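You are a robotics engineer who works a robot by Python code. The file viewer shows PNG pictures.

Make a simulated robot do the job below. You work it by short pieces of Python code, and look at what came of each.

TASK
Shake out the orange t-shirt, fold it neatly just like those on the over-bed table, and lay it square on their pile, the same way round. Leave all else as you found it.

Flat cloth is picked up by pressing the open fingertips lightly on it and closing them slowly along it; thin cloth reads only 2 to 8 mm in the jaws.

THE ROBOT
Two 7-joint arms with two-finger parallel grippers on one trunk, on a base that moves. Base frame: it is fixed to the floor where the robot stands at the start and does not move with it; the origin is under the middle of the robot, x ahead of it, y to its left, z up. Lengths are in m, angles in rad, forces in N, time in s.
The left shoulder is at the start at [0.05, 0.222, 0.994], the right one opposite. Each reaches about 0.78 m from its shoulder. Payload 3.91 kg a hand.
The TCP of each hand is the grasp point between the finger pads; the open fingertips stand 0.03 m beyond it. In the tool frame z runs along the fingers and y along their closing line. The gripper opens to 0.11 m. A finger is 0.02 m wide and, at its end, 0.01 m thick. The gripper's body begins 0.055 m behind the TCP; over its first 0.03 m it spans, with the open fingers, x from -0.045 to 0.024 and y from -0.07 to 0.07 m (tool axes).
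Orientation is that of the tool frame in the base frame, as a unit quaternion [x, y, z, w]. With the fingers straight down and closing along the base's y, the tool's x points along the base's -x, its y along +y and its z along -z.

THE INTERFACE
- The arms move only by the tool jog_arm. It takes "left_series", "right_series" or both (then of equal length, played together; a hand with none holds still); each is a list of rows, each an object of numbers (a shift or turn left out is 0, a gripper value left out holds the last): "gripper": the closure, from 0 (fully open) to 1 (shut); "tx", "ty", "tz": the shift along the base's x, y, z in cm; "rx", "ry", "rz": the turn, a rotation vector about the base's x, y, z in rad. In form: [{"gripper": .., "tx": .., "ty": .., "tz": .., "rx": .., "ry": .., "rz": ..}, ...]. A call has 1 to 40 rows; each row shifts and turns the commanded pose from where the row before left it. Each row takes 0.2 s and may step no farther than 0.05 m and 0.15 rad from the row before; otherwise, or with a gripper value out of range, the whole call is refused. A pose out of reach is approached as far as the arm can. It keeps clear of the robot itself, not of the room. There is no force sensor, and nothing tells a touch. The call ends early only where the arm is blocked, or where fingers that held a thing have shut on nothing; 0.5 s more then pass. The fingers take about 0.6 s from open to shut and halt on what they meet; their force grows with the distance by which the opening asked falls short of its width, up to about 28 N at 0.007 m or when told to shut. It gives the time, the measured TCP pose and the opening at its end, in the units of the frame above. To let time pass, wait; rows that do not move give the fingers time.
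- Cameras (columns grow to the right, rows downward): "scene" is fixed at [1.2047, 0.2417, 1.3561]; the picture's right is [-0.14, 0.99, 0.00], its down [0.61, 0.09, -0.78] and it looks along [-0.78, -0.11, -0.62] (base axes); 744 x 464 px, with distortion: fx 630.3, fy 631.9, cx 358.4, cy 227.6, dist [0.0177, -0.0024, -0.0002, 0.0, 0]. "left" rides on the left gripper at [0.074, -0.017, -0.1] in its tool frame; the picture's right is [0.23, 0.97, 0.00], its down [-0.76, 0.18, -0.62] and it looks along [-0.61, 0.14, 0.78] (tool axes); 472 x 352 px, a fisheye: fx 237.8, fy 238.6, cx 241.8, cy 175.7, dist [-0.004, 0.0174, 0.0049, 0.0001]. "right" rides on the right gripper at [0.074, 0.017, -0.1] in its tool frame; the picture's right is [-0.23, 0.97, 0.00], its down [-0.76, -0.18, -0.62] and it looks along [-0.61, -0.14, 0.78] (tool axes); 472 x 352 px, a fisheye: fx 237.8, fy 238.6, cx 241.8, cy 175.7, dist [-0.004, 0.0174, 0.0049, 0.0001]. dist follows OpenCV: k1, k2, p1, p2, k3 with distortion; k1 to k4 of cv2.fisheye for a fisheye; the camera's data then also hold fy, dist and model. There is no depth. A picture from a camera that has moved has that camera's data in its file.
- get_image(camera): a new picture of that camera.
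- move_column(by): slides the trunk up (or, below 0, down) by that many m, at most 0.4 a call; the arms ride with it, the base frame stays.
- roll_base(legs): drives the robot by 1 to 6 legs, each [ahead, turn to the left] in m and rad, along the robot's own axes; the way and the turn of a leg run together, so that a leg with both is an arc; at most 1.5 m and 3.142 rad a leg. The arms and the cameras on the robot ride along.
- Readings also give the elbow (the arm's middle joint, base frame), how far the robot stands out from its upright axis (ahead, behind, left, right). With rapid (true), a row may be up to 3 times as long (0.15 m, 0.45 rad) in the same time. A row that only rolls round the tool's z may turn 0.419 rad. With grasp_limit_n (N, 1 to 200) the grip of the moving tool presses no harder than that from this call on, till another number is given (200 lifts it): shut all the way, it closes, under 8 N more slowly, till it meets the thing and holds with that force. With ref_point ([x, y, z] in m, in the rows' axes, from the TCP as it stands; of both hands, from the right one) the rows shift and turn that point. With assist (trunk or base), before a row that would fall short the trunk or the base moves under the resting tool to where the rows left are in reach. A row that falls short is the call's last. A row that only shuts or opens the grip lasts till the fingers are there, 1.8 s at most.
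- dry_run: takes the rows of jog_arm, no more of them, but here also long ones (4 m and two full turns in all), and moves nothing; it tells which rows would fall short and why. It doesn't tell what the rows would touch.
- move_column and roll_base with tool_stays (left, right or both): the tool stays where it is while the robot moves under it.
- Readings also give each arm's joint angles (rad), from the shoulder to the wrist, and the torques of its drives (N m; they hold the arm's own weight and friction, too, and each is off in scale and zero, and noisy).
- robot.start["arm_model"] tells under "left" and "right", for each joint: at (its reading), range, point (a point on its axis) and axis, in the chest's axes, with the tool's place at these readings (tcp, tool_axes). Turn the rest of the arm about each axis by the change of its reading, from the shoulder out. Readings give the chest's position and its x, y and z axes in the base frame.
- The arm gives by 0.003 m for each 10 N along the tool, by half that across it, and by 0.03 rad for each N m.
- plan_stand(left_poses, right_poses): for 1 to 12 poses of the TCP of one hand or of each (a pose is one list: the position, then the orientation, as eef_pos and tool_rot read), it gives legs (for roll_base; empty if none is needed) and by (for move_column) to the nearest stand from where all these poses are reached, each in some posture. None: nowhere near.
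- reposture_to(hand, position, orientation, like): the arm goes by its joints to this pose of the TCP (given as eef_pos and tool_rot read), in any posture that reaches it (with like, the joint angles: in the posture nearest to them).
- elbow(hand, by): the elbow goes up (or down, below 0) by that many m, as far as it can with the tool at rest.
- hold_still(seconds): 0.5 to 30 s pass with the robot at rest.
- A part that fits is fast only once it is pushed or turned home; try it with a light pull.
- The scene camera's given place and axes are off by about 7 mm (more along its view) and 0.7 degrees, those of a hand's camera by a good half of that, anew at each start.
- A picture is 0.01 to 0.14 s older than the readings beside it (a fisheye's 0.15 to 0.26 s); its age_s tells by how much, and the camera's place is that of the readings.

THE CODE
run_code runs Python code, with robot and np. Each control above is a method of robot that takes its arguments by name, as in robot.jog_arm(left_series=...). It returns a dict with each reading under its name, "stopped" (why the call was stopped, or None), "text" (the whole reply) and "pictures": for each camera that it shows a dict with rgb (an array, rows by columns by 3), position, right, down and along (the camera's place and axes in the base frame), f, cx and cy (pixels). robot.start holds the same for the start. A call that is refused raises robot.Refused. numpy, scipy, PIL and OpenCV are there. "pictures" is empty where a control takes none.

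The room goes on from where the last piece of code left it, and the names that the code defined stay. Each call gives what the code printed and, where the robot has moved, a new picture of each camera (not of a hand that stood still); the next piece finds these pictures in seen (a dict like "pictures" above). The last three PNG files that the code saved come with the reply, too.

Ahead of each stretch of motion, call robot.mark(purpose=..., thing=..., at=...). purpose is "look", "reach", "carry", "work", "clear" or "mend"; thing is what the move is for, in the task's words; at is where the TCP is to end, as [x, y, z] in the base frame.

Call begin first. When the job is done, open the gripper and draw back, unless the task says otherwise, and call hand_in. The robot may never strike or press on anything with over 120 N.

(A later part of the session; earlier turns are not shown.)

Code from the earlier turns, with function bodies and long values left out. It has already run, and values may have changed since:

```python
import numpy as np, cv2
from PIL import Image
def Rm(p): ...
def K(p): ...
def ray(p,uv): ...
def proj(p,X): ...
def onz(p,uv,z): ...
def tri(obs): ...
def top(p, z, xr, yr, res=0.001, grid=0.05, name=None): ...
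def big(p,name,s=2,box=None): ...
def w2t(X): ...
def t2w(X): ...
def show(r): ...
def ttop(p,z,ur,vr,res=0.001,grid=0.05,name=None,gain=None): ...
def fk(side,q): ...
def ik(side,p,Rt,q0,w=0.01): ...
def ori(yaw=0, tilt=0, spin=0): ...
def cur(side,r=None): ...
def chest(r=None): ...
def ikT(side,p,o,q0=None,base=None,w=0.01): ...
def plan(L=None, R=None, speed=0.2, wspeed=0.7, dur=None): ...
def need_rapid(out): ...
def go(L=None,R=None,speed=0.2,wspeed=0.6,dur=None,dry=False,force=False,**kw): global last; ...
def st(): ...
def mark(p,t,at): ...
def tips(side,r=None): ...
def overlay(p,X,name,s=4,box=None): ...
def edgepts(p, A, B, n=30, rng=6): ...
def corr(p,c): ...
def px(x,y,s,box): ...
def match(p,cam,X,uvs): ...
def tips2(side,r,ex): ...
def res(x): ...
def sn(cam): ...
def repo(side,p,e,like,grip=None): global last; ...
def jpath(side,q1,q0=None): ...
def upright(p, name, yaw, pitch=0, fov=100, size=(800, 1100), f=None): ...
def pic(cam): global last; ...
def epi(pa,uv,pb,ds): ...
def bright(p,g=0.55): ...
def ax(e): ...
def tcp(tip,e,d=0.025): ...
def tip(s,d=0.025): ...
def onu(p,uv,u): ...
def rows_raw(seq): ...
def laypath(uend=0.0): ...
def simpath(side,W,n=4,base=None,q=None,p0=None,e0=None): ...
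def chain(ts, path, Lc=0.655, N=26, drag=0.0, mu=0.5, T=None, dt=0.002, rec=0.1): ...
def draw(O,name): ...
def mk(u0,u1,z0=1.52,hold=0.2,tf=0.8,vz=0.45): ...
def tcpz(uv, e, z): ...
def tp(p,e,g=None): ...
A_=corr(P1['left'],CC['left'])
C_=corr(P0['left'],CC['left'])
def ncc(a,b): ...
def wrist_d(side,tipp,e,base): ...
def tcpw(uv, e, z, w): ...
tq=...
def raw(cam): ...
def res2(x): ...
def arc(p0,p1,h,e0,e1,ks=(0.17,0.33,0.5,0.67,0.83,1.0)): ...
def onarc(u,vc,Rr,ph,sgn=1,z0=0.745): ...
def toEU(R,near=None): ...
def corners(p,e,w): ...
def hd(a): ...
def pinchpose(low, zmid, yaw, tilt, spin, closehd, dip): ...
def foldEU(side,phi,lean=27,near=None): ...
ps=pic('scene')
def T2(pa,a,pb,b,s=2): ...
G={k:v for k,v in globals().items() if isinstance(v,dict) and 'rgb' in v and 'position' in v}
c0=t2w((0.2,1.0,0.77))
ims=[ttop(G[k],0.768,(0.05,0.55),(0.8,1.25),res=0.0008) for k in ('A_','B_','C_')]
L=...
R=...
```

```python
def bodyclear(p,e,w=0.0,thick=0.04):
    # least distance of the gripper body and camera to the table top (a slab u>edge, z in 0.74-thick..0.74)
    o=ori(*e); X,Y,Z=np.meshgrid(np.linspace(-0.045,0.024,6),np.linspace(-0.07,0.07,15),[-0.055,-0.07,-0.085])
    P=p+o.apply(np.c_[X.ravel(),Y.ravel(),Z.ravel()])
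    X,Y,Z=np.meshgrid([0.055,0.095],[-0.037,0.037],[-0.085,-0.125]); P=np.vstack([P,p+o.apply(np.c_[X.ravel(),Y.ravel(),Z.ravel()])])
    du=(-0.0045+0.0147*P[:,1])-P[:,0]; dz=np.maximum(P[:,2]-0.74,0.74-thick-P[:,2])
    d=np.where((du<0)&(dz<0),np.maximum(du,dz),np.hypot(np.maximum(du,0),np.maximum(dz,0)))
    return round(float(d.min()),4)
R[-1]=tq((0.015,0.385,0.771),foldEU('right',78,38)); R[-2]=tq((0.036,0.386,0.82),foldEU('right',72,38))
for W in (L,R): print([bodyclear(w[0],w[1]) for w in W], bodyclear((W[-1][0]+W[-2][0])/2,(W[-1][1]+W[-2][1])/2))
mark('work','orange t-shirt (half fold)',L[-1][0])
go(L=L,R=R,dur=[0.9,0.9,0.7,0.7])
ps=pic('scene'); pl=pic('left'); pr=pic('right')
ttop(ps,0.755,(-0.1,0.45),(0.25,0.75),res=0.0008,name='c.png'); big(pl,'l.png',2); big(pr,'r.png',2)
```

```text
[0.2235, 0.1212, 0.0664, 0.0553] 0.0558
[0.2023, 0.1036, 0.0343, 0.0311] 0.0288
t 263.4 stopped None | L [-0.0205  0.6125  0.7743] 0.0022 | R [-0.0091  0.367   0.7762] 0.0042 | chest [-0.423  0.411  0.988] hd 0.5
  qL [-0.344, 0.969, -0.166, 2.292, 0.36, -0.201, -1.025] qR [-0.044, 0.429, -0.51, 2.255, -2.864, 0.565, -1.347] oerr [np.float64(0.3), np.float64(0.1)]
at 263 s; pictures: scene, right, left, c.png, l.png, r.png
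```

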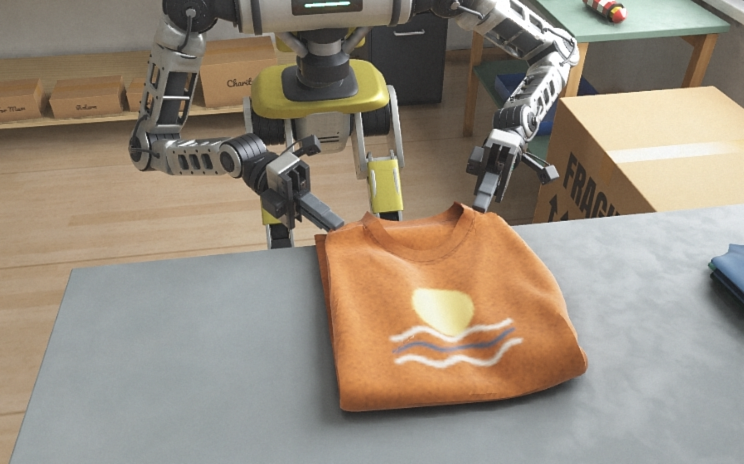

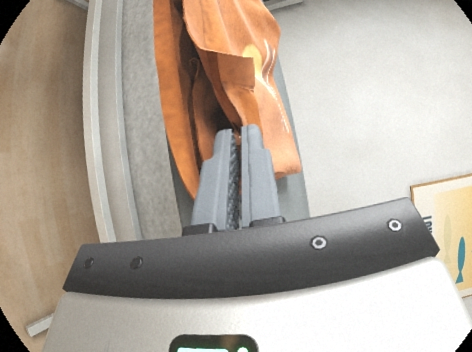

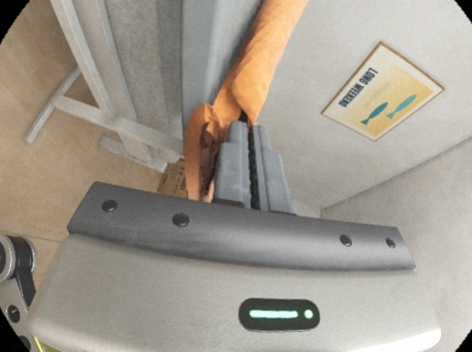

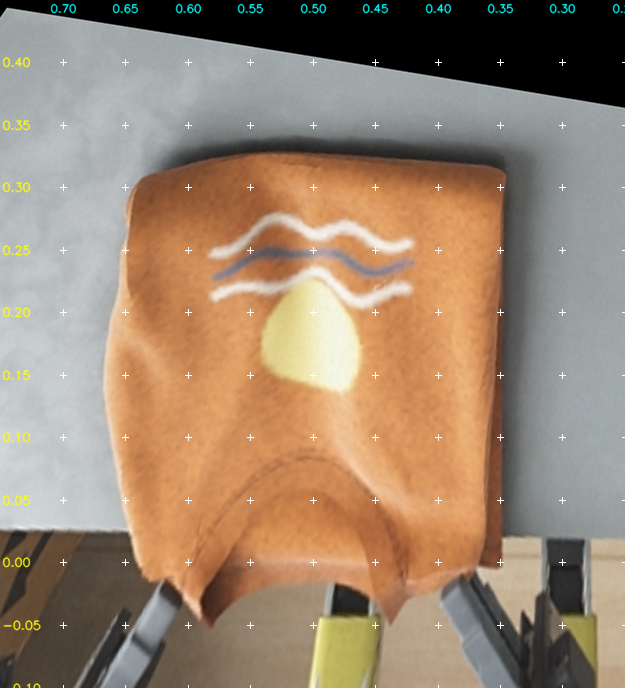

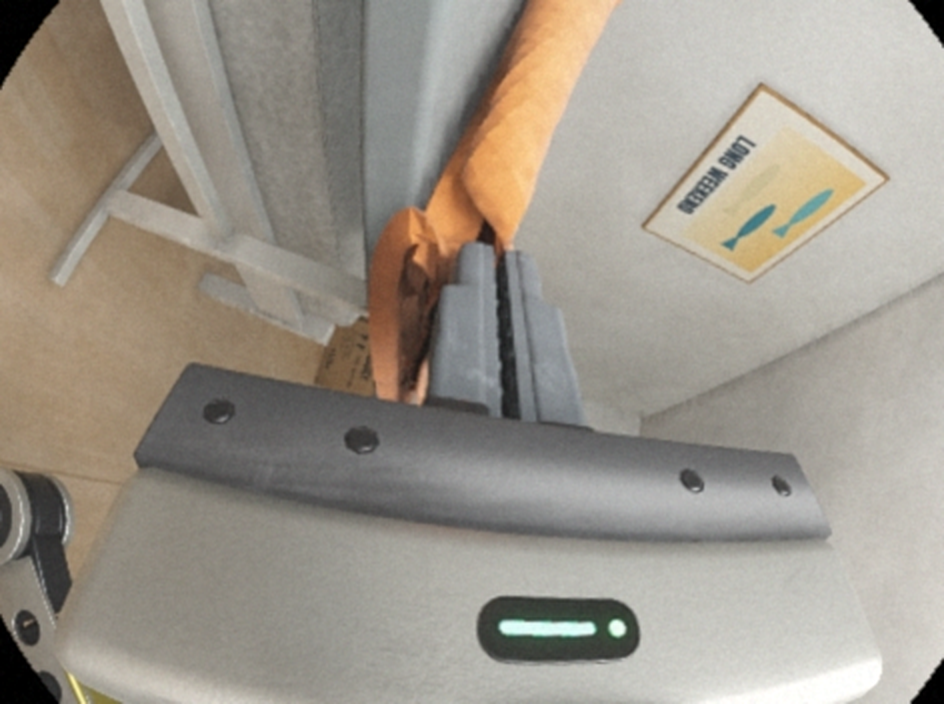

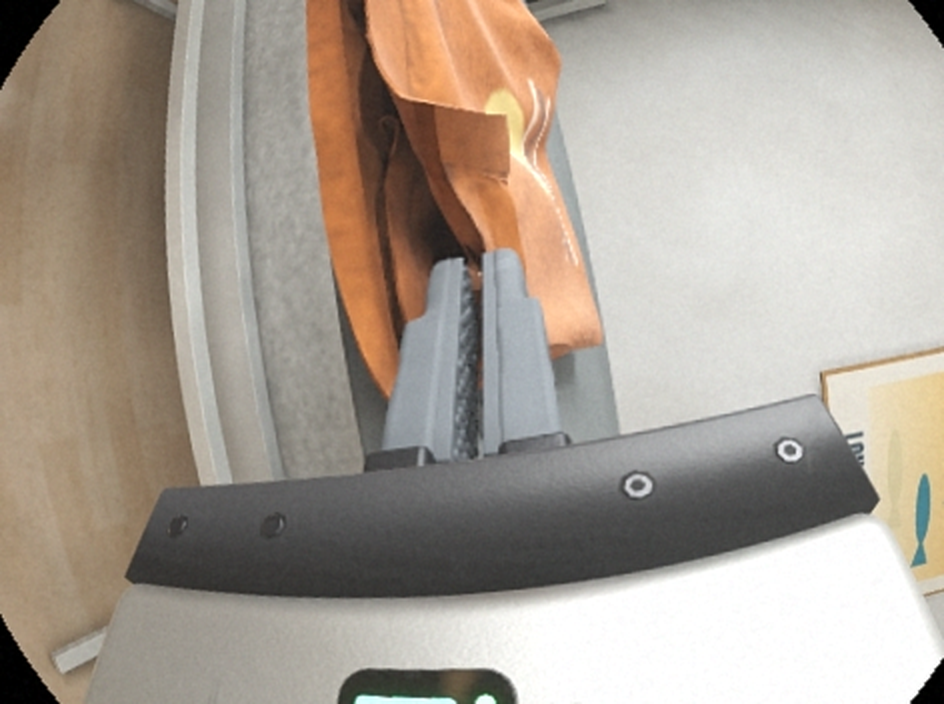

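```python
big(ps,'a.png',4,(300,180,610,430))
Image.fromarray(np.rot90(pr['rgb'][0:240,130:340],1)).resize((1200,1050),Image.LANCZOS).save('b.png')
Image.fromarray(np.rot90(pl['rgb'][0:220,160:330],1)).resize((1100,850),Image.LANCZOS).save('c.png')
for a_ in [(560,60),(545,165),(600,345),(525,0)]:
    d=ray(pr,(a_[0]/2-.5,a_[1]/2-.5))[0]; print(a_,[np.round(w2t(pr['position']+d*s),3).tolist() for s in (0.2,0.3,0.4,0.5)])
for a_ in [(620,2),(560,110),(525,2),(470,130)]:
    d=ray(pl,(a_[0]/2-.5,a_[1]/2-.5))[0]; print(a_,[np.round(w2t(pl['position']+d*s),3).tolist() for s in (0.16,0.2,0.25,0.3)])
```

```text
(560, 60) [[0.042, 0.471, 0.812], [0.127, 0.523, 0.807], [0.212, 0.576, 0.802], [0.297, 0.629, 0.797]]
(545, 165) [[0.058, 0.434, 0.794], [0.151, 0.468, 0.779], [0.244, 0.503, 0.765], [0.337, 0.537, 0.751]]
(600, 345) [[0.071, 0.358, 0.799], [0.17, 0.354, 0.787], [0.269, 0.35, 0.776], [0.369, 0.346, 0.764]]
(525, 0) [[0.026, 0.493, 0.807], [0.103, 0.557, 0.8], [0.179, 0.62, 0.793], [0.256, 0.684, 0.785]]
(620, 2) [[0.073, 0.664, 0.774], [0.11, 0.648, 0.776], [0.156, 0.628, 0.778], [0.201, 0.607, 0.78]]
(560, 110) [[0.053, 0.629, 0.77], [0.084, 0.604, 0.771], [0.123, 0.573, 0.772], [0.162, 0.542, 0.773]]
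(525, 2) [[0.068, 0.654, 0.747], [0.103, 0.636, 0.742], [0.147, 0.612, 0.736], [0.19, 0.589, 0.73]]
(470, 130) [[0.04, 0.617, 0.746], [0.069, 0.59, 0.74], [0.104, 0.555, 0.734], [0.139, 0.52, 0.727]]
at 263 s; pictures: a.png, b.png, c.png
```

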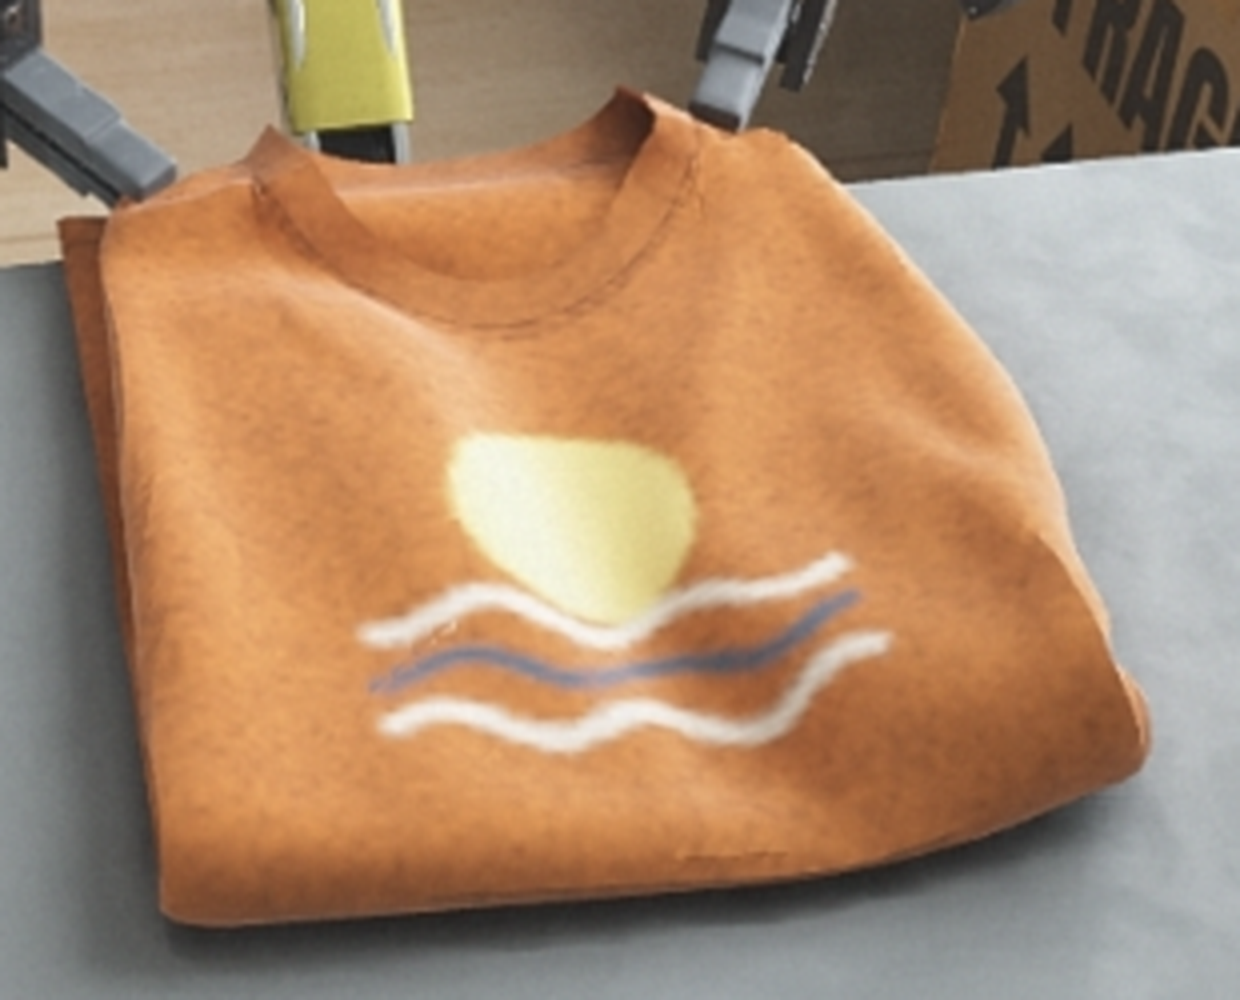

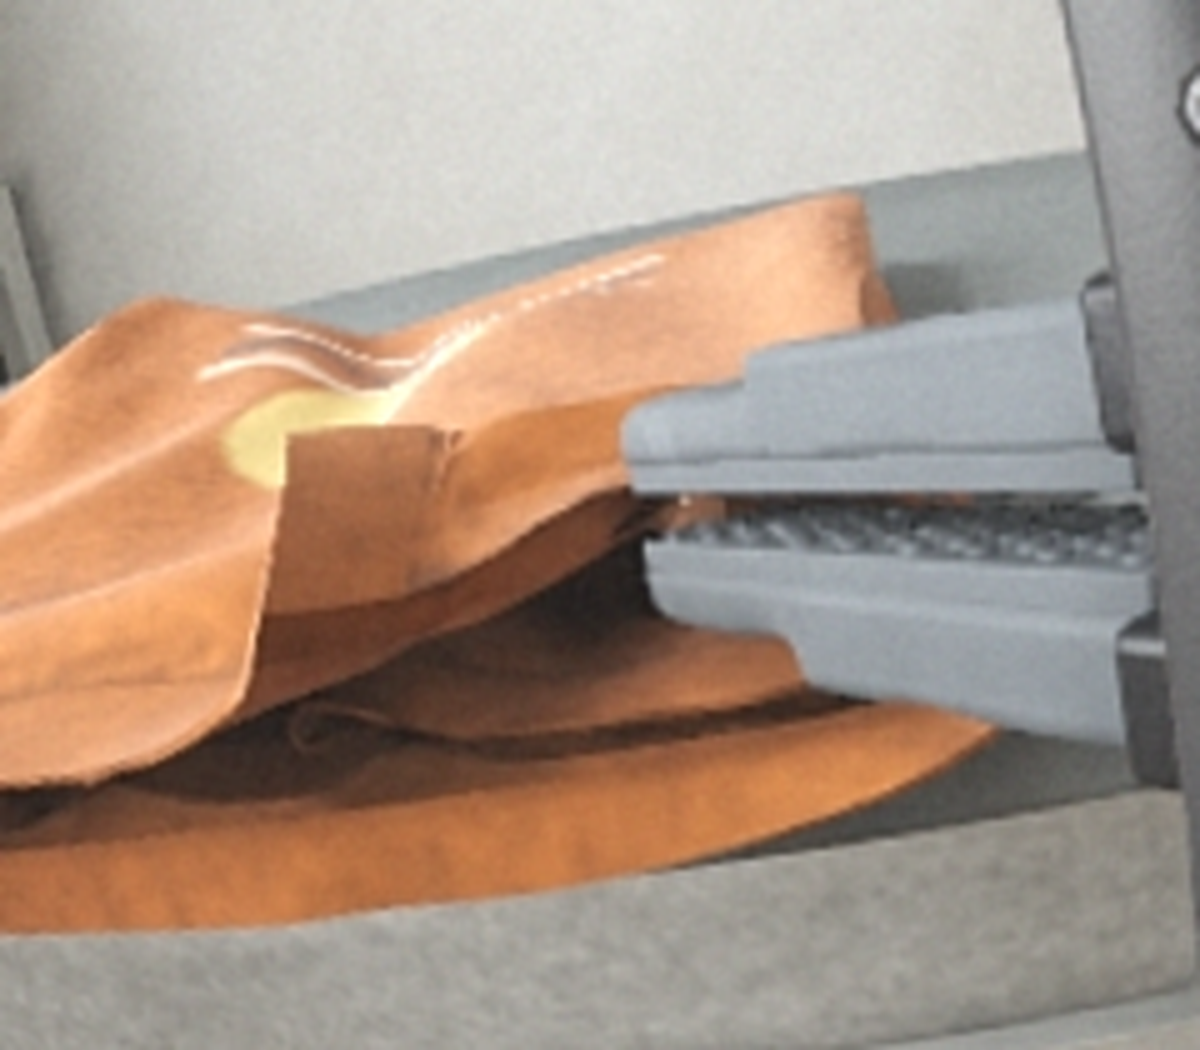

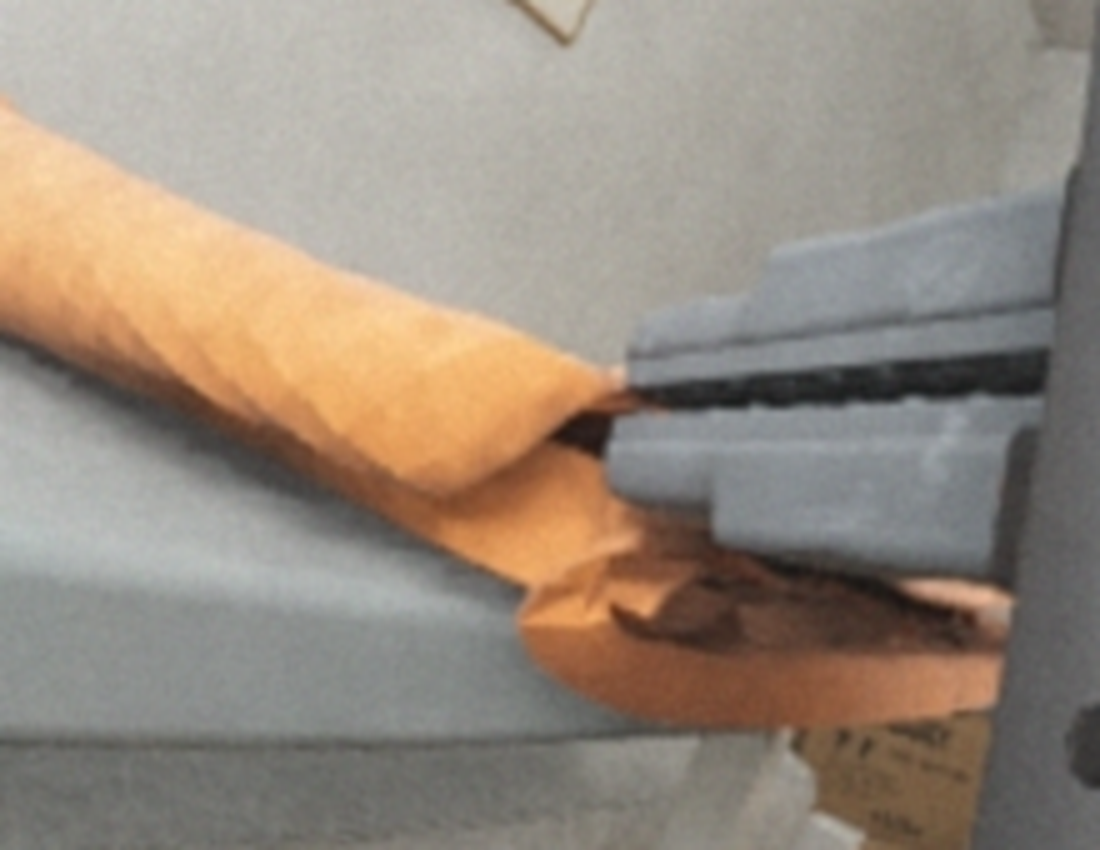

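```python
print(w2t(pl['position']).round(3),w2t(pr['position']).round(3))
big(pl,'a.png',8,(160,0,280,150)); big(pr,'b.png',6,(120,90,260,240))
g=pl['rgb'].astype(float).mean(2)
for row in (20,50,80):
    print(row,np.round(g[row-3:row+4,176:232].mean(0)).astype(int).tolist())
g=pr['rgb'].astype(float).mean(2)
for row in (200,215):
    print(row,np.round(g[row-2:row+3,170:200].mean(0)).astype(int).tolist())
```

```text
[-0.073  0.728  0.767] [-0.128  0.365  0.822]
20 [109, 106, 105, 105, 93, 95, 109, 121, 134, 140, 141, 141, 144, 144, 142, 142, 141, 142, 144, 143, 142, 141, 143, 143, 143, 143, 144, 145, 143, 142, 143, 143, 144, 143, 143, 146, 152, 158, 165, 171, 176, 178, 181, 184, 187, 188, 187, 184, 184, 184, 182, 181, 179, 180, 178, 177]
50 [110, 109, 107, 103, 97, 104, 116, 128, 138, 141, 139, 140, 140, 141, 140, 142, 141, 141, 142, 142, 144, 142, 142, 143, 142, 142, 143, 143, 142, 143, 144, 145, 150, 156, 162, 168, 173, 177, 180, 183, 183, 178, 176, 174, 173, 170, 169, 169, 168, 165, 161, 154, 147, 141, 138, 126]
80 [108, 108, 106, 103, 96, 99, 117, 131, 139, 139, 138, 141, 139, 137, 135, 136, 136, 138, 136, 136, 136, 137, 137, 137, 140, 140, 140, 140, 143, 148, 153, 161, 169, 172, 174, 173, 169, 164, 158, 151, 142, 132, 126, 114, 94, 86, 86, 85, 86, 88, 91, 93, 96, 95, 94, 94]
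200 [141, 142, 139, 137, 139, 140, 97, 79, 81, 84, 86, 85, 83, 81, 79, 79, 76, 74, 75, 73, 73, 73, 75, 79, 110, 129, 141, 151, 159, 162]
215 [138, 138, 139, 140, 138, 140, 141, 141, 133, 103, 91, 95, 99, 98, 98, 96, 93, 92, 92, 90, 88, 94, 117, 132, 143, 152, 155, 153, 153, 155]
at 263 s; pictures: a.png, b.png
```

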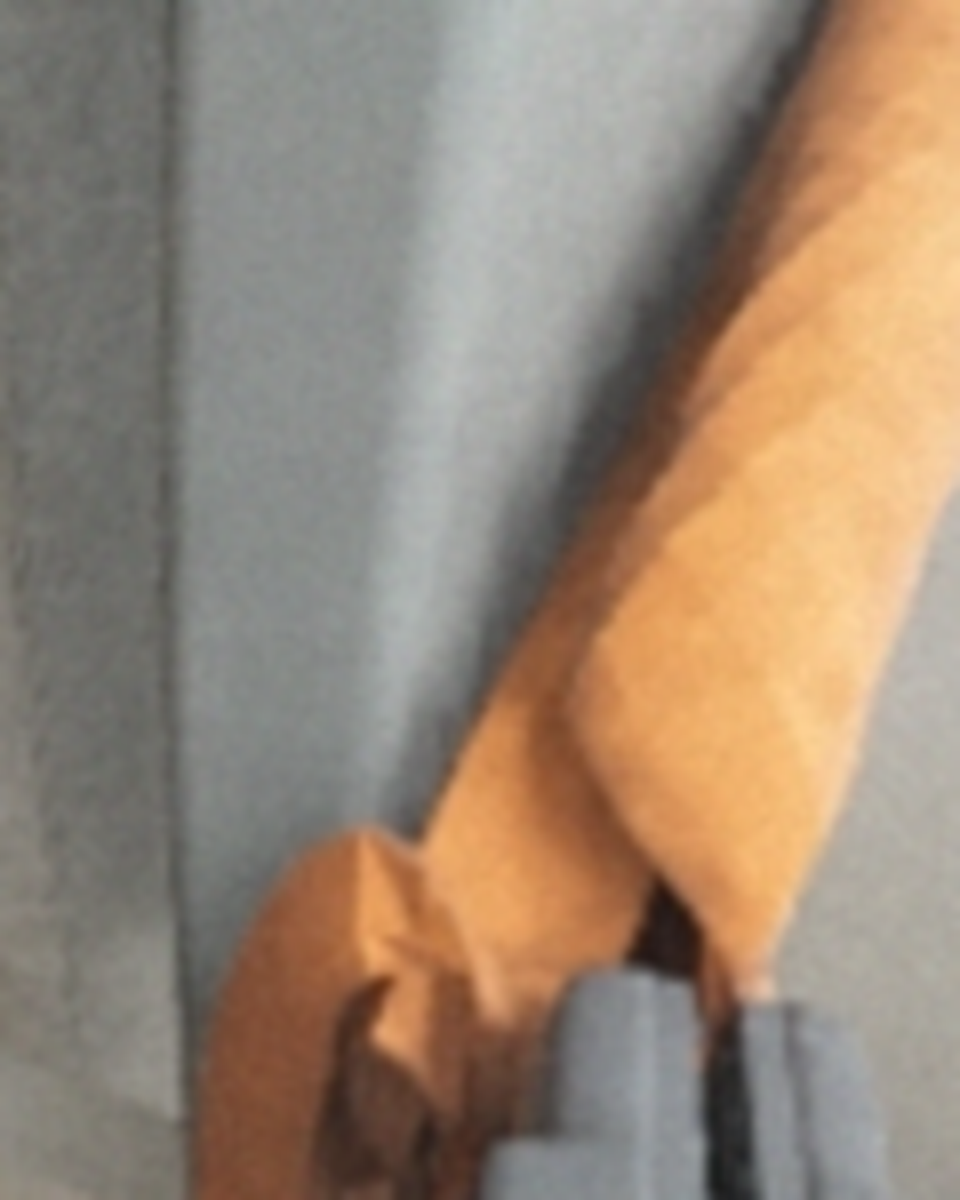

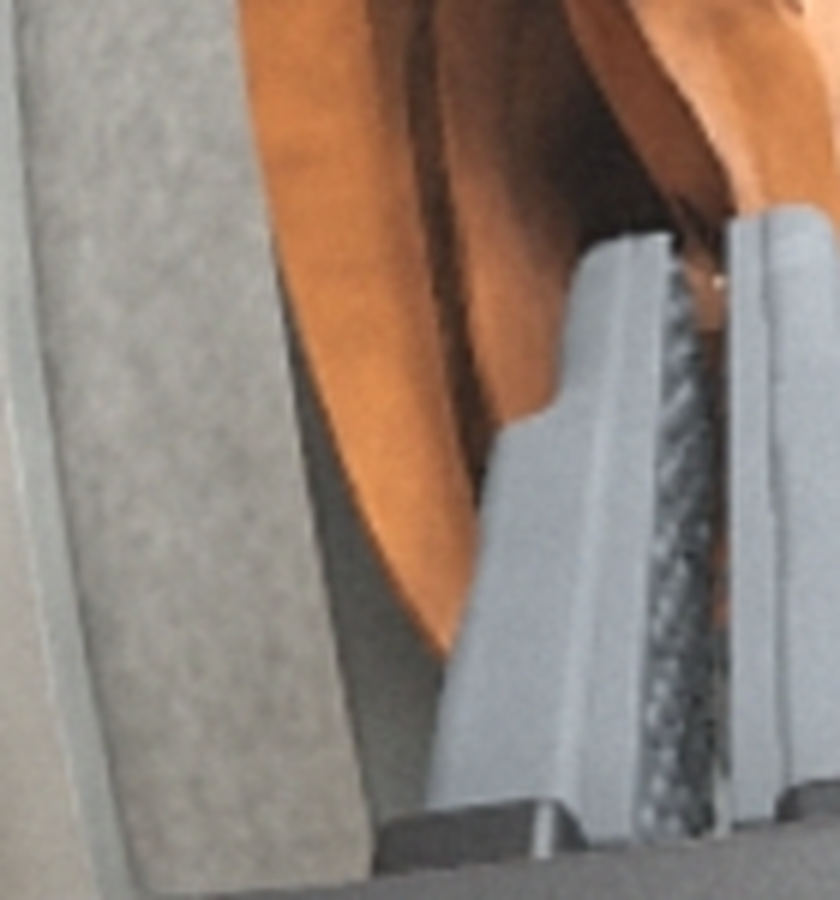

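```python
def uz(p,uv):
    c=w2t(p['position']); d=w2t(p['position']+ray(p,uv)[0])-c
    return c,d
for nm,p,pts in (('L bottom',pl,[(182,20),(181.5,50),(182,80)]),('L top',pl,[(214.5,20),(210.5,50),(207,80)]),('R bottom',pr,[(175.8,200),(178.6,215),(167,140)])):
    for q in pts:
        print(nm,q,[onu(p,[q],u)[0].round(4).tolist() for u in (0.0,0.005,0.01)])
# scene: silhouette of the near edge
for q in [(200,254.5),(300,248.5),(520,225.5),(600,218)]:
    print(q,w2t(onz(ps,[q],0.74)[0]).round(4))
g=ps['rgb'].astype(float)
for col in (200,300,520,600): print(col,[ (r,int(g[r,col-2:col+3,0].mean()-g[r,col-2:col+3,2].mean())) for r in range(int(262-col*0.085)-2,int(262-col*0.085)+18)])
```

```text
L bottom (182, 20) [[0.0, 0.6718, 0.7286], [0.005, 0.6679, 0.726], [0.01, 0.664, 0.7234]]
L bottom (181.5, 50) [[0.0, 0.6553, 0.7284], [0.005, 0.6503, 0.7258], [0.01, 0.6453, 0.7232]]
L bottom (182, 80) [[0.0, 0.6347, 0.7284], [0.005, 0.6283, 0.7258], [0.01, 0.6218, 0.7231]]
L top (214.5, 20) [[0.0, 0.6759, 0.7419], [0.005, 0.6723, 0.7402], [0.01, 0.6687, 0.7385]]
L top (210.5, 50) [[0.0, 0.6604, 0.7419], [0.005, 0.6558, 0.7402], [0.01, 0.6511, 0.7385]]
L top (207, 80) [[0.0, 0.641, 0.7418], [0.005, 0.635, 0.7401], [0.01, 0.629, 0.7384]]
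R bottom (175.8, 200) [[0.0, 0.3562, 0.7252], [0.005, 0.3558, 0.7214], [0.01, 0.3555, 0.7176]]
R bottom (178.6, 215) [[0.0, 0.346, 0.7249], [0.005, 0.3452, 0.7211], [0.01, 0.3445, 0.7173]]
R bottom (167, 140) [[0.0, 0.3966, 0.7266], [0.005, 0.3978, 0.7228], [0.01, 0.399, 0.7191]]
(200, 254.5) [-0.0033  0.1778  0.74  ]
(300, 248.5) [0.0077 0.3261 0.74  ]
(520, 225.5) [0.0091 0.6719 0.74  ]
(600, 218) [0.0117 0.8035 0.74  ]
200 [(243, 47), (244, 45), (245, 45), (246, 47), (247, 48), (248, 50), (249, 52), (250, 52), (251, 50), (252, 51), (253, 50), (254, 46), (255, 34), (256, 16), (257, 0), (258, -5), (259, -7), (260, -6), (261, -6), (262, -7)]
300 [(234, 44), (235, 43), (236, 44), (237, 44), (238, 46), (239, 48), (240, 50), (241, 49), (242, 47), (243, 47), (244, 46), (245, 38), (246, 24), (247, 9), (248, 0), (249, -3), (250, -4), (251, -4), (252, -5), (253, -4)]
520 [(215, 21), (216, 22), (217, 22), (218, 21), (219, 22), (220, 22), (221, 23), (222, 24), (223, 21), (224, 13), (225, 3), (226, -3), (227, -6), (228, -7), (229, -7), (230, -7), (231, -5), (232, -3), (233, 0), (234, 7)]
600 [(209, 36), (210, 36), (211, 33), (212, 27), (213, 21), (214, 17), (215, 14), (216, 10), (217, 2), (218, -3), (219, -7), (220, -8), (221, -8), (222, -8), (223, -7), (224, -9), (225, -9), (226, -8), (227, -8), (228, -9)]
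at 263 s; pictures: none, as the robot has not moved
```

```python
def upose(U,e,w):
    # TCP for which the inner tip edge of the upper finger is at U, with the jaws open by w
    o=ori(*e); n=o.apply([0,1.,0]); n=n if n[2]>0 else -n
    return np.array(U,float)-w/2*n-0.03*o.apply([0,0,1.])
cl=lambda w: 1-w/0.11
L=[tq((-0.004,0.586,0.766),foldEU('left',78,32),1.0),tq((-0.004,0.586,0.766),foldEU('left',78,32),0.88),tq((-0.038,0.604,0.768),foldEU('left',78,30),0.82),
   (upose((-0.035,0.606,0.79),(-24,76,90),0.07),(-24,76,90),cl(0.07)),(upose((0.010,0.596,0.79),(-20,68,90),0.08),(-20,68,90),cl(0.08))]
R=[tq((0.006,0.374,0.767),foldEU('right',78,38),1.0),tq((0.006,0.374,0.767),foldEU('right',78,38),0.87),tq((-0.034,0.348,0.77),foldEU('right',76,38),0.82),
   (upose((-0.032,0.35,0.79),(37,72,90),0.07),(37,72,90),cl(0.07)),(upose((0.010,0.378,0.79),(35,66,90),0.08),(35,66,90),cl(0.08))]
for W in (L,R): print([bodyclear(w[0],w[1]) for w in W])
simpath('left',L); simpath('right',R)
go(L=L,R=R,dur=[0.6,0.6,0.6,0.6,0.7],dry=True)
```

```text
[0.064, 0.064, 0.1031, 0.1189, 0.0862]
[0.0388, 0.0388, 0.0789, 0.0857, 0.0548]
left [-0.029  0.602  0.771] [-0.36  0.92 -0.18  2.32  0.32 -0.23 -1.03] 0.0 0.0 [-0.422  0.869  0.811]
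left [-0.029  0.602  0.771] [-0.36  0.93 -0.18  2.32  0.32 -0.23 -1.03] 0.0 0.0 [-0.422  0.869  0.811]
left [-0.063  0.619  0.773] [-0.63  0.91  0.02  2.41  0.28 -0.18 -1.04] 0.0 0.0 [-0.468  0.867  0.828]
left [-0.069  0.621  0.763] [-0.64  0.78  0.    2.46  0.15 -0.34 -1.11] 0.0 0.0 [-0.487  0.842  0.807]
left [-0.03   0.611  0.764] [-0.32  0.76 -0.17  2.44  0.21 -0.72 -1.09] 0.0 0.0 [-0.425  0.836  0.775]
right [-0.017  0.356  0.772] [-0.11  0.44 -0.46  2.28 -2.8   0.54 -1.42] 0.0 0.0 [-0.381  0.07   0.715]
right [-0.017  0.356  0.772] [-0.11  0.44 -0.46  2.28 -2.8   0.54 -1.42] 0.0 0.0 [-0.381  0.07   0.715]
right [-0.057  0.33   0.776] [-0.27  0.55 -0.38  2.42 -2.78  0.53 -1.39] 0.0 0.0 [-0.421  0.04   0.735]
right [-0.063  0.326  0.766] [-0.28  0.49 -0.36  2.46 -2.81  0.72 -1.54] 0.0 0.0 [-0.425  0.054  0.728]
right [-0.026  0.353  0.766] [-0.19 -0.03 -0.25  2.37 -2.81  1.11 -1.94] 0.0001 0.001 [-0.409  0.202  0.693]
rows 16 max step 2.1 0.08 every row is in reach
at 263 s; pictures: scene
```

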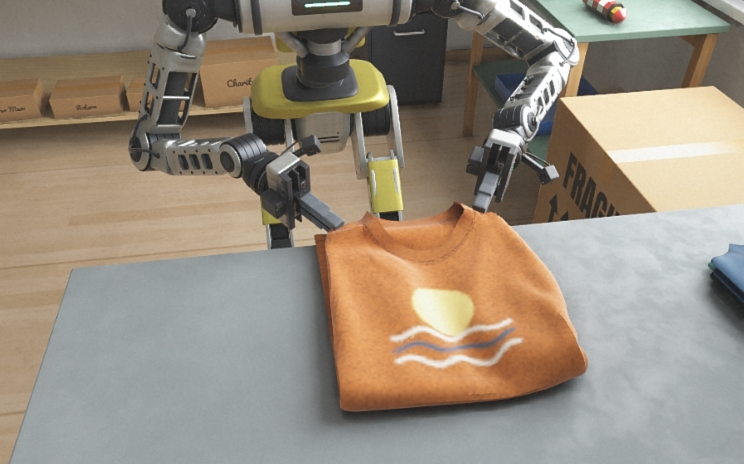

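```python
def seqR(yaw,th=62):
    e=(yaw,th,90)
    return [tq((0.006,0.374,0.767),foldEU('right',78,38),1.0),tq((0.006,0.374,0.767),foldEU('right',78,38),0.87),tq((-0.034,0.348,0.77),foldEU('right',76,40),0.82),
   (upose((-0.030,0.35,0.79),(yaw-2,72,90),0.07),(yaw-2,72,90),cl(0.07)),(upose((0.014,0.380,0.785),(yaw,66,90),0.075),(yaw,66,90),cl(0.075)),
   (upose((0.022,0.386,0.7475),e,0.075),e,cl(0.075)),(upose((0.0,0.386,0.7475),e,0.07),e,cl(0.07)),(upose((-0.006,0.386,0.7485),e,0.008),e,1.0),
   tq((0.05,0.386,0.86),foldEU('right',50,yaw-5)),tq((0.2,0.386,1.02),foldEU('right',45,yaw-5))]
for yaw in (35,45,52):
    W=seqR(yaw); print(yaw,[bodyclear(w[0],w[1]) for w in W]); simpath('right',W)
    go(R=W,dur=[0.4,0.2,0.4,0.4,0.4,0.4,0.4,0.4,0.8,0.8],dry=True)
```

```text
35 [0.0388, 0.0388, 0.0758, 0.0901, 0.0493, 0.0314, 0.0517, 0.0576, 0.1049, 0.2666]
right [-0.017  0.356  0.772] [-0.11  0.44 -0.46  2.28 -2.8   0.54 -1.42] 0.0 0.0 [-0.381  0.07   0.715]
right [-0.017  0.356  0.772] [-0.11  0.44 -0.46  2.28 -2.8   0.54 -1.42] 0.0 0.0 [-0.381  0.07   0.715]
right [-0.056  0.329  0.776] [-0.25  0.6  -0.39  2.4  -2.72  0.49 -1.38] 0.0 0.0 [-0.413  0.027  0.742]
right [-0.063  0.329  0.766] [-0.37  0.25 -0.29  2.46 -2.81  0.79 -1.76] 0.0023 0.006 [-0.456  0.121  0.711]
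right [-0.021  0.356  0.763] [-0.19 -0.07 -0.24  2.35 -2.81  1.11 -1.99] 0.0001 0.001 [-0.408  0.214  0.693]
right [-0.014  0.361  0.728] [-0.22 -0.24 -0.16  2.25 -2.81  1.14 -2.2 ] 0.001 0.012 [-0.416  0.262  0.703]
right [-0.035  0.361  0.731] [-0.32 -0.35 -0.13  2.32 -2.81  1.16 -2.33] 0.0014 0.016 [-0.441  0.294  0.718]
right [-0.029  0.37   0.759] [-0.19 -0.11 -0.25  2.35 -2.81  1.19 -2.01] 0.0045 0.05 [-0.407  0.226  0.694]
right [0.03  0.371 0.877] [ 0.57  0.22 -0.47  2.25 -2.65  1.6  -0.96] 0.0 0.0 [-0.197  0.135  0.752]
right [0.182 0.371 1.038] [ 1.29  0.05 -0.34  1.39 -2.45  1.65 -1.14] 0.0 0.0 [-0.08   0.185  0.922]
rows 23 max step 6.7 0.13 right hand would fall short: row 13, 14, 15, 16, 17, 18, 19, 20, 21, 22, 23 (row 13: the arm would meet the robot's body; short by 0.008 m and 0.0 rad; another posture of the arm reaches the last pose; with assist the robot looks for a place from which the rows are in reach)
45 [0.0388, 0.0388, 0.0758, 0.0737, 0.0321, 0.0157, 0.0366, 0.0425, 0.0924, 0.2561]
right [-0.017  0.356  0.772] [-0.11  0.44 -0.46  2.28 -2.8   0.54 -1.42] 0.0 0.0 [-0.381  0.07   0.715]
right [-0.017  0.356  0.772] [-0.11  0.44 -0.46  2.28 -2.8   0.54 -1.42] 0.0 0.0 [-0.381  0.07   0.715]
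right [-0.056  0.329  0.776] [-0.25  0.6  -0.39  2.4  -2.72  0.49 -1.38] 0.0 0.0 [-0.413  0.027  0.742]
right [-0.059  0.323  0.766] [-0.16  0.72 -0.43  2.42 -2.7   0.61 -1.43] 0.0 0.0 [-0.388 -0.     0.759]
right [-0.016  0.35   0.763] [ 0.12  0.62 -0.55  2.29 -2.61  0.82 -1.45] 0.0 0.0 [-0.322  0.025  0.744]
right [-0.009  0.355  0.728] [ 0.14  0.59 -0.6   2.2  -2.63  0.82 -1.48] 0.0 0.0 [-0.318  0.034  0.739]
right [-0.03   0.356  0.731] [ 0.08  0.6  -0.6   2.27 -2.68  0.84 -1.45] 0.0 0.0 [-0.334  0.031  0.738]
right [-0.026  0.366  0.759] [ 0.15  0.55 -0.6   2.31 -2.68  0.96 -1.42] 0.0 0.0 [-0.314  0.043  0.735]
right [0.032 0.367 0.875] [ 0.54  0.34 -0.42  2.22 -2.39  1.39 -1.01] 0.0 0.0 [-0.208  0.098  0.756]
right [0.184 0.367 1.036] [ 1.27  0.15 -0.37  1.37 -2.19  1.52 -1.18] 0.0 0.0 [-0.083  0.155  0.919]
rows 23 max step 6.7 0.16 every row is in reach
52 [0.0388, 0.0388, 0.0758, 0.0612, 0.0193, 0.0049, 0.0246, 0.0306, 0.0837, 0.2482]
right [-0.017  0.356  0.772] [-0.11  0.44 -0.46  2.28 -2.8   0.54 -1.42] 0.0 0.0 [-0.381  0.07   0.715]
right [-0.017  0.356  0.772] [-0.11  0.44 -0.46  2.28 -2.8   0.54 -1.42] 0.0 0.0 [-0.381  0.07   0.715]
right [-0.056  0.329  0.776] [-0.25  0.6  -0.39  2.4  -2.72  0.49 -1.38] 0.0 0.0 [-0.413  0.027  0.742]
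right [-0.055  0.32   0.766] [-0.04  0.89 -0.51  2.37 -2.48  0.48 -1.5 ] 0.0 0.0 [-0.359 -0.036  0.793]
right [-0.012  0.346  0.763] [ 0.24  0.76 -0.64  2.23 -2.38  0.7  -1.54] 0.0 0.0 [-0.299 -0.006  0.775]
right [-0.005  0.351  0.728] [ 0.26  0.72 -0.69  2.15 -2.4   0.71 -1.57] 0.0 0.0 [-0.294  0.004  0.768]
right [-0.026  0.352  0.731] [ 0.2   0.73 -0.68  2.22 -2.47  0.73 -1.53] 0.0 0.0 [-0.308 -0.     0.767]
right [-0.023  0.364  0.759] [ 0.26  0.69 -0.67  2.27 -2.47  0.84 -1.48] 0.0 0.0 [-0.292  0.011  0.763]
right [0.034 0.364 0.873] [ 0.58  0.52 -0.48  2.17 -2.18  1.16 -1.03] 0.0 0.0 [-0.211  0.052  0.777]
right [0.186 0.364 1.034] [ 1.29  0.26 -0.48  1.33 -1.95  1.37 -1.22] 0.0 0.0 [-0.087  0.124  0.925]
rows 23 max step 6.7 0.18 every row is in reach
at 263 s; pictures: scene
```

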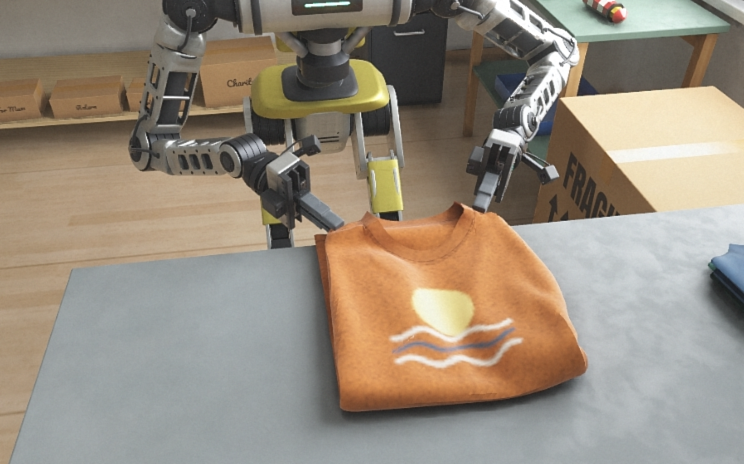

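```python
R=seqR(45)[:5]
L=[tq((-0.004,0.586,0.766),foldEU('left',78,32),1.0),tq((-0.004,0.586,0.766),foldEU('left',78,32),0.88),tq((-0.036,0.604,0.768),foldEU('left',78,30),0.82),
   (upose((-0.030,0.606,0.79),(-27,76,90),0.07),(-27,76,90),cl(0.07)),(upose((0.014,0.598,0.787),(-25,68,90),0.075),(-25,68,90),cl(0.075))]
mark('reach','orange t-shirt (all layers at the collar end)',upose((0.027,0.594,0.7475),(-25,62,90),0.075))
go(L=L,R=R,dur=[0.6,0.6,0.6,0.6,0.7])
ps=pic('scene'); pl=pic('left'); pr=pic('right')
big(ps,'a.png',4,(280,160,610,430))
Image.fromarray(np.hstack([np.rot90(pl['rgb'][0:260,100:380],1),np.rot90(pr['rgb'][0:260,100:380],1)])).resize((1560,840),Image.LANCZOS).save('b.png')
ttop(ps,0.755,(-0.1,0.4),(0.28,0.72),res=0.0007,name='c.png');
```

```text
t 272.0 stopped None | L [-0.0247  0.616   0.7636] 0.0742 | R [-0.0157  0.3504  0.763 ] 0.0745 | chest [-0.423  0.411  0.988] hd 0.5
  qL [-0.29, 0.922, -0.176, 2.398, 0.307, -0.6, -1.052] qR [0.047, 0.489, -0.438, 2.29, -2.555, 0.904, -1.625] oerr [np.float64(0.3), np.float64(0.4)]
at 272 s; pictures: scene, right, left, a.png, b.png, c.png
```

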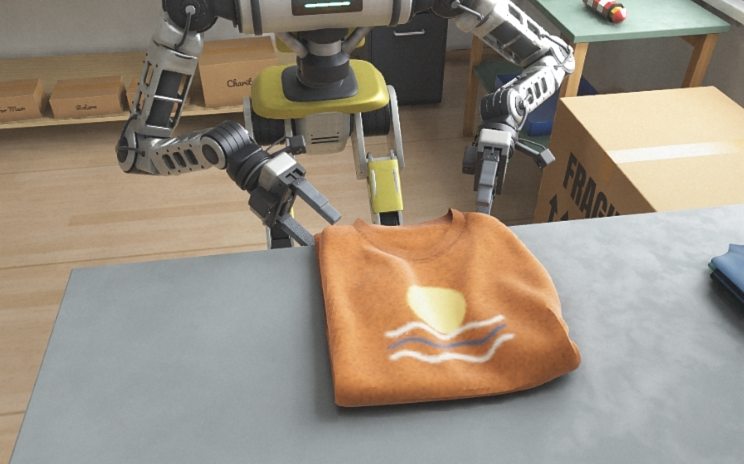

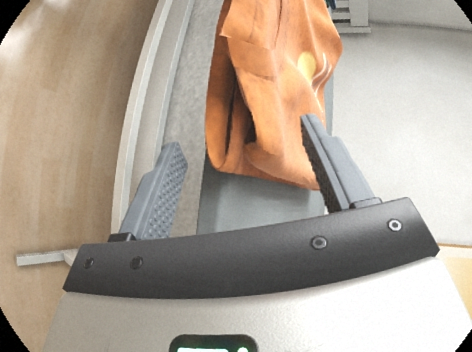

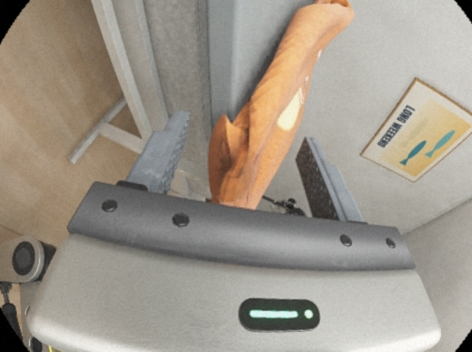

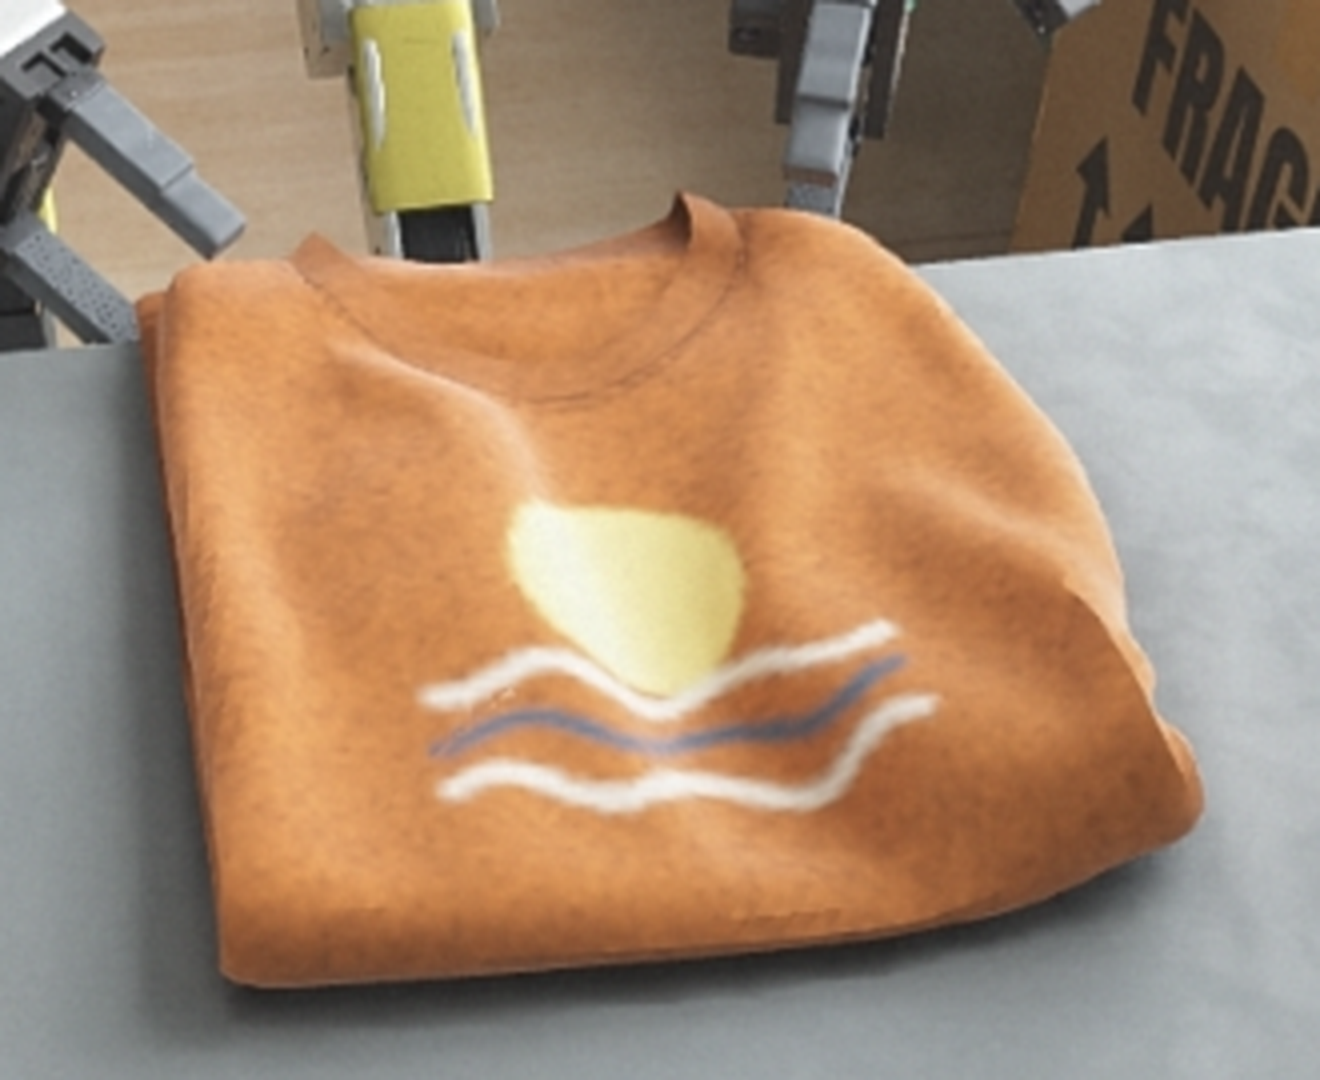

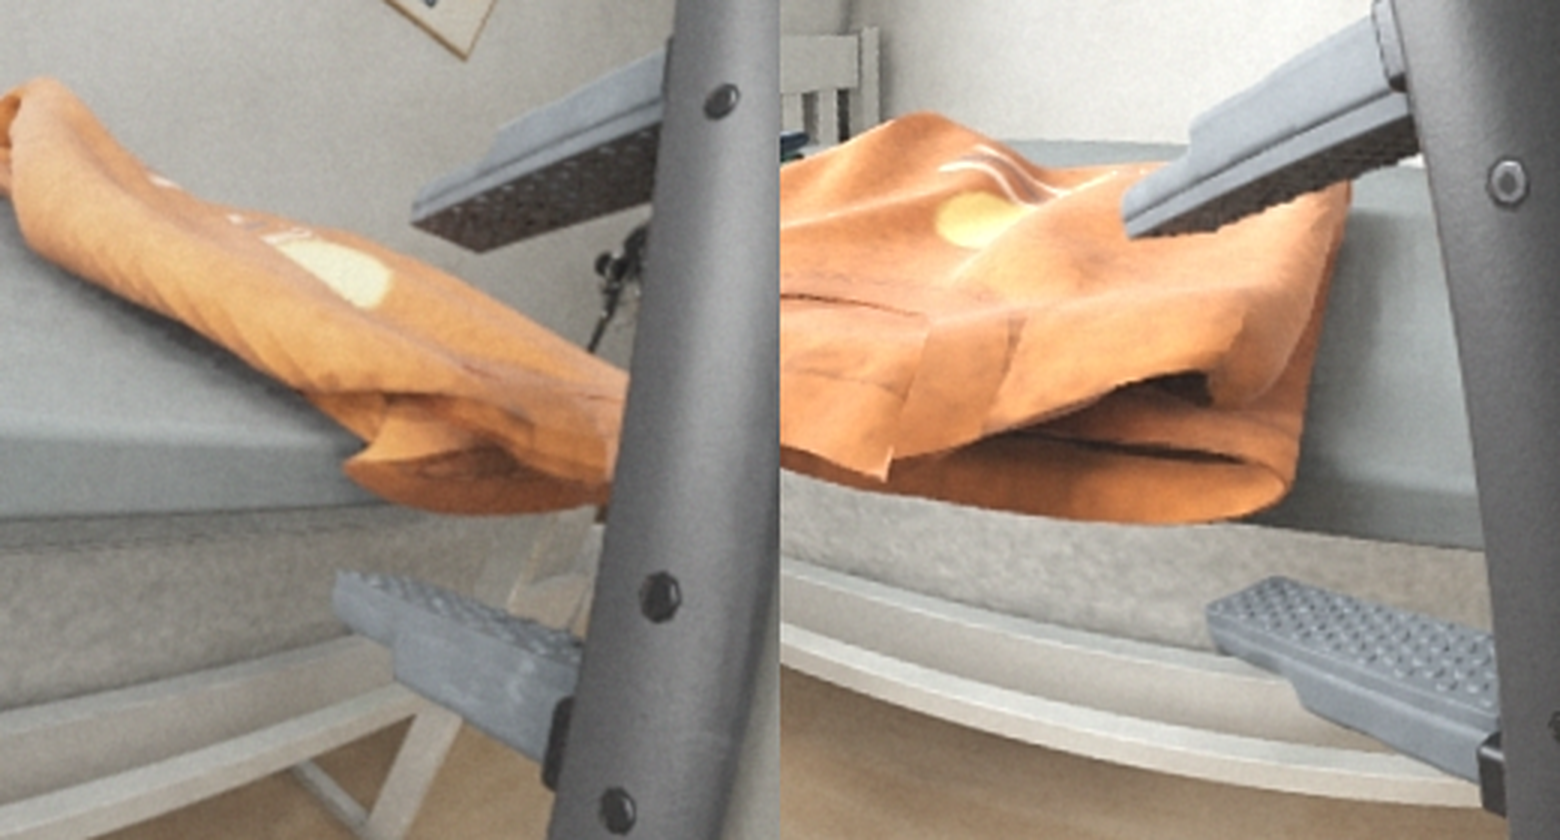

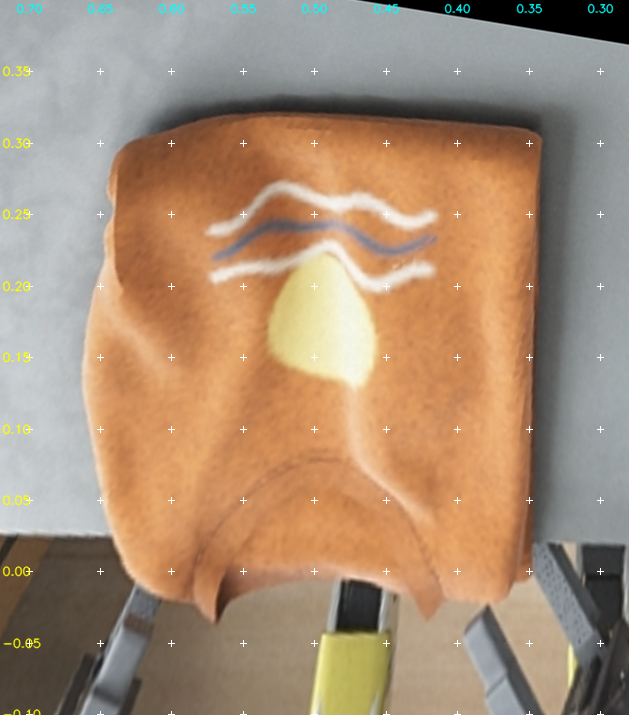

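```python
for u in (-0.003,-0.008,-0.013): print(onu(pl,[(224,115)],u).round(3),onu(pr,[(219,171.7)],u).round(3),onu(pr,[(248,162)],u).round(3))
eL=(-25,62,90); eR=(45,62,90)
L=[(upose((0.027,0.593,0.765),eL,0.075),eL,cl(0.075)),(upose((0.027,0.593,0.7475),eL,0.075),eL,cl(0.075)),(upose((0.024,0.593,0.7475),eL,0.075),eL,cl(0.075)),(upose((0.001,0.593,0.7475),eL,0.072),eL,cl(0.072))]
R=[(upose((0.023,0.384,0.765),eR,0.075),eR,cl(0.075)),(upose((0.023,0.384,0.7475),eR,0.075),eR,cl(0.075)),(upose((0.020,0.384,0.7475),eR,0.075),eR,cl(0.075)),(upose((-0.003,0.384,0.7475),eR,0.072),eR,cl(0.072))]
for W in (L,R): print([bodyclear(w[0],w[1]) for w in W]); print(corners(W[1][0],W[1][1],0.075))
go(L=L,R=R,dur=[0.6,0.6,0.3,0.7],dry=True)
```

```text
[[-0.003  0.621  0.74 ]] [[-0.003  0.35   0.743]] [[-0.003  0.357  0.762]]
[[-0.008  0.627  0.742]] [[-0.008  0.35   0.746]] [[-0.008  0.357  0.765]]
[[-0.013  0.633  0.745]] [[-0.013  0.349  0.749]] [[-0.013  0.356  0.767]]
[0.0607, 0.053, 0.0557, 0.0764]
{-1: array([[-0.0091,  0.5988,  0.6813],
       [-0.0134,  0.6008,  0.6724],
       [-0.0007,  0.6169,  0.6813],
       [-0.0049,  0.6189,  0.6724]]), 1: array([[0.0228, 0.5839, 0.7475],
       [0.027 , 0.582 , 0.7563],
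       [0.0312, 0.6021, 0.7475],
       [0.0355, 0.6001, 0.7563]])}
[0.0209, 0.0147, 0.0176, 0.0392]
{-1: array([[ 0.0052,  0.352 ,  0.6813],
       [ 0.0019,  0.3487,  0.6724],
       [-0.009 ,  0.3662,  0.6813],
       [-0.0123,  0.3629,  0.6724]]), 1: array([[0.0301, 0.3769, 0.7475],
       [0.0334, 0.3802, 0.7563],
       [0.0159, 0.3911, 0.7475],
       [0.0192, 0.3944, 0.7563]])}
rows 11 max step 0.9 0.05 every row is in reach
at 272 s; pictures: scene
```

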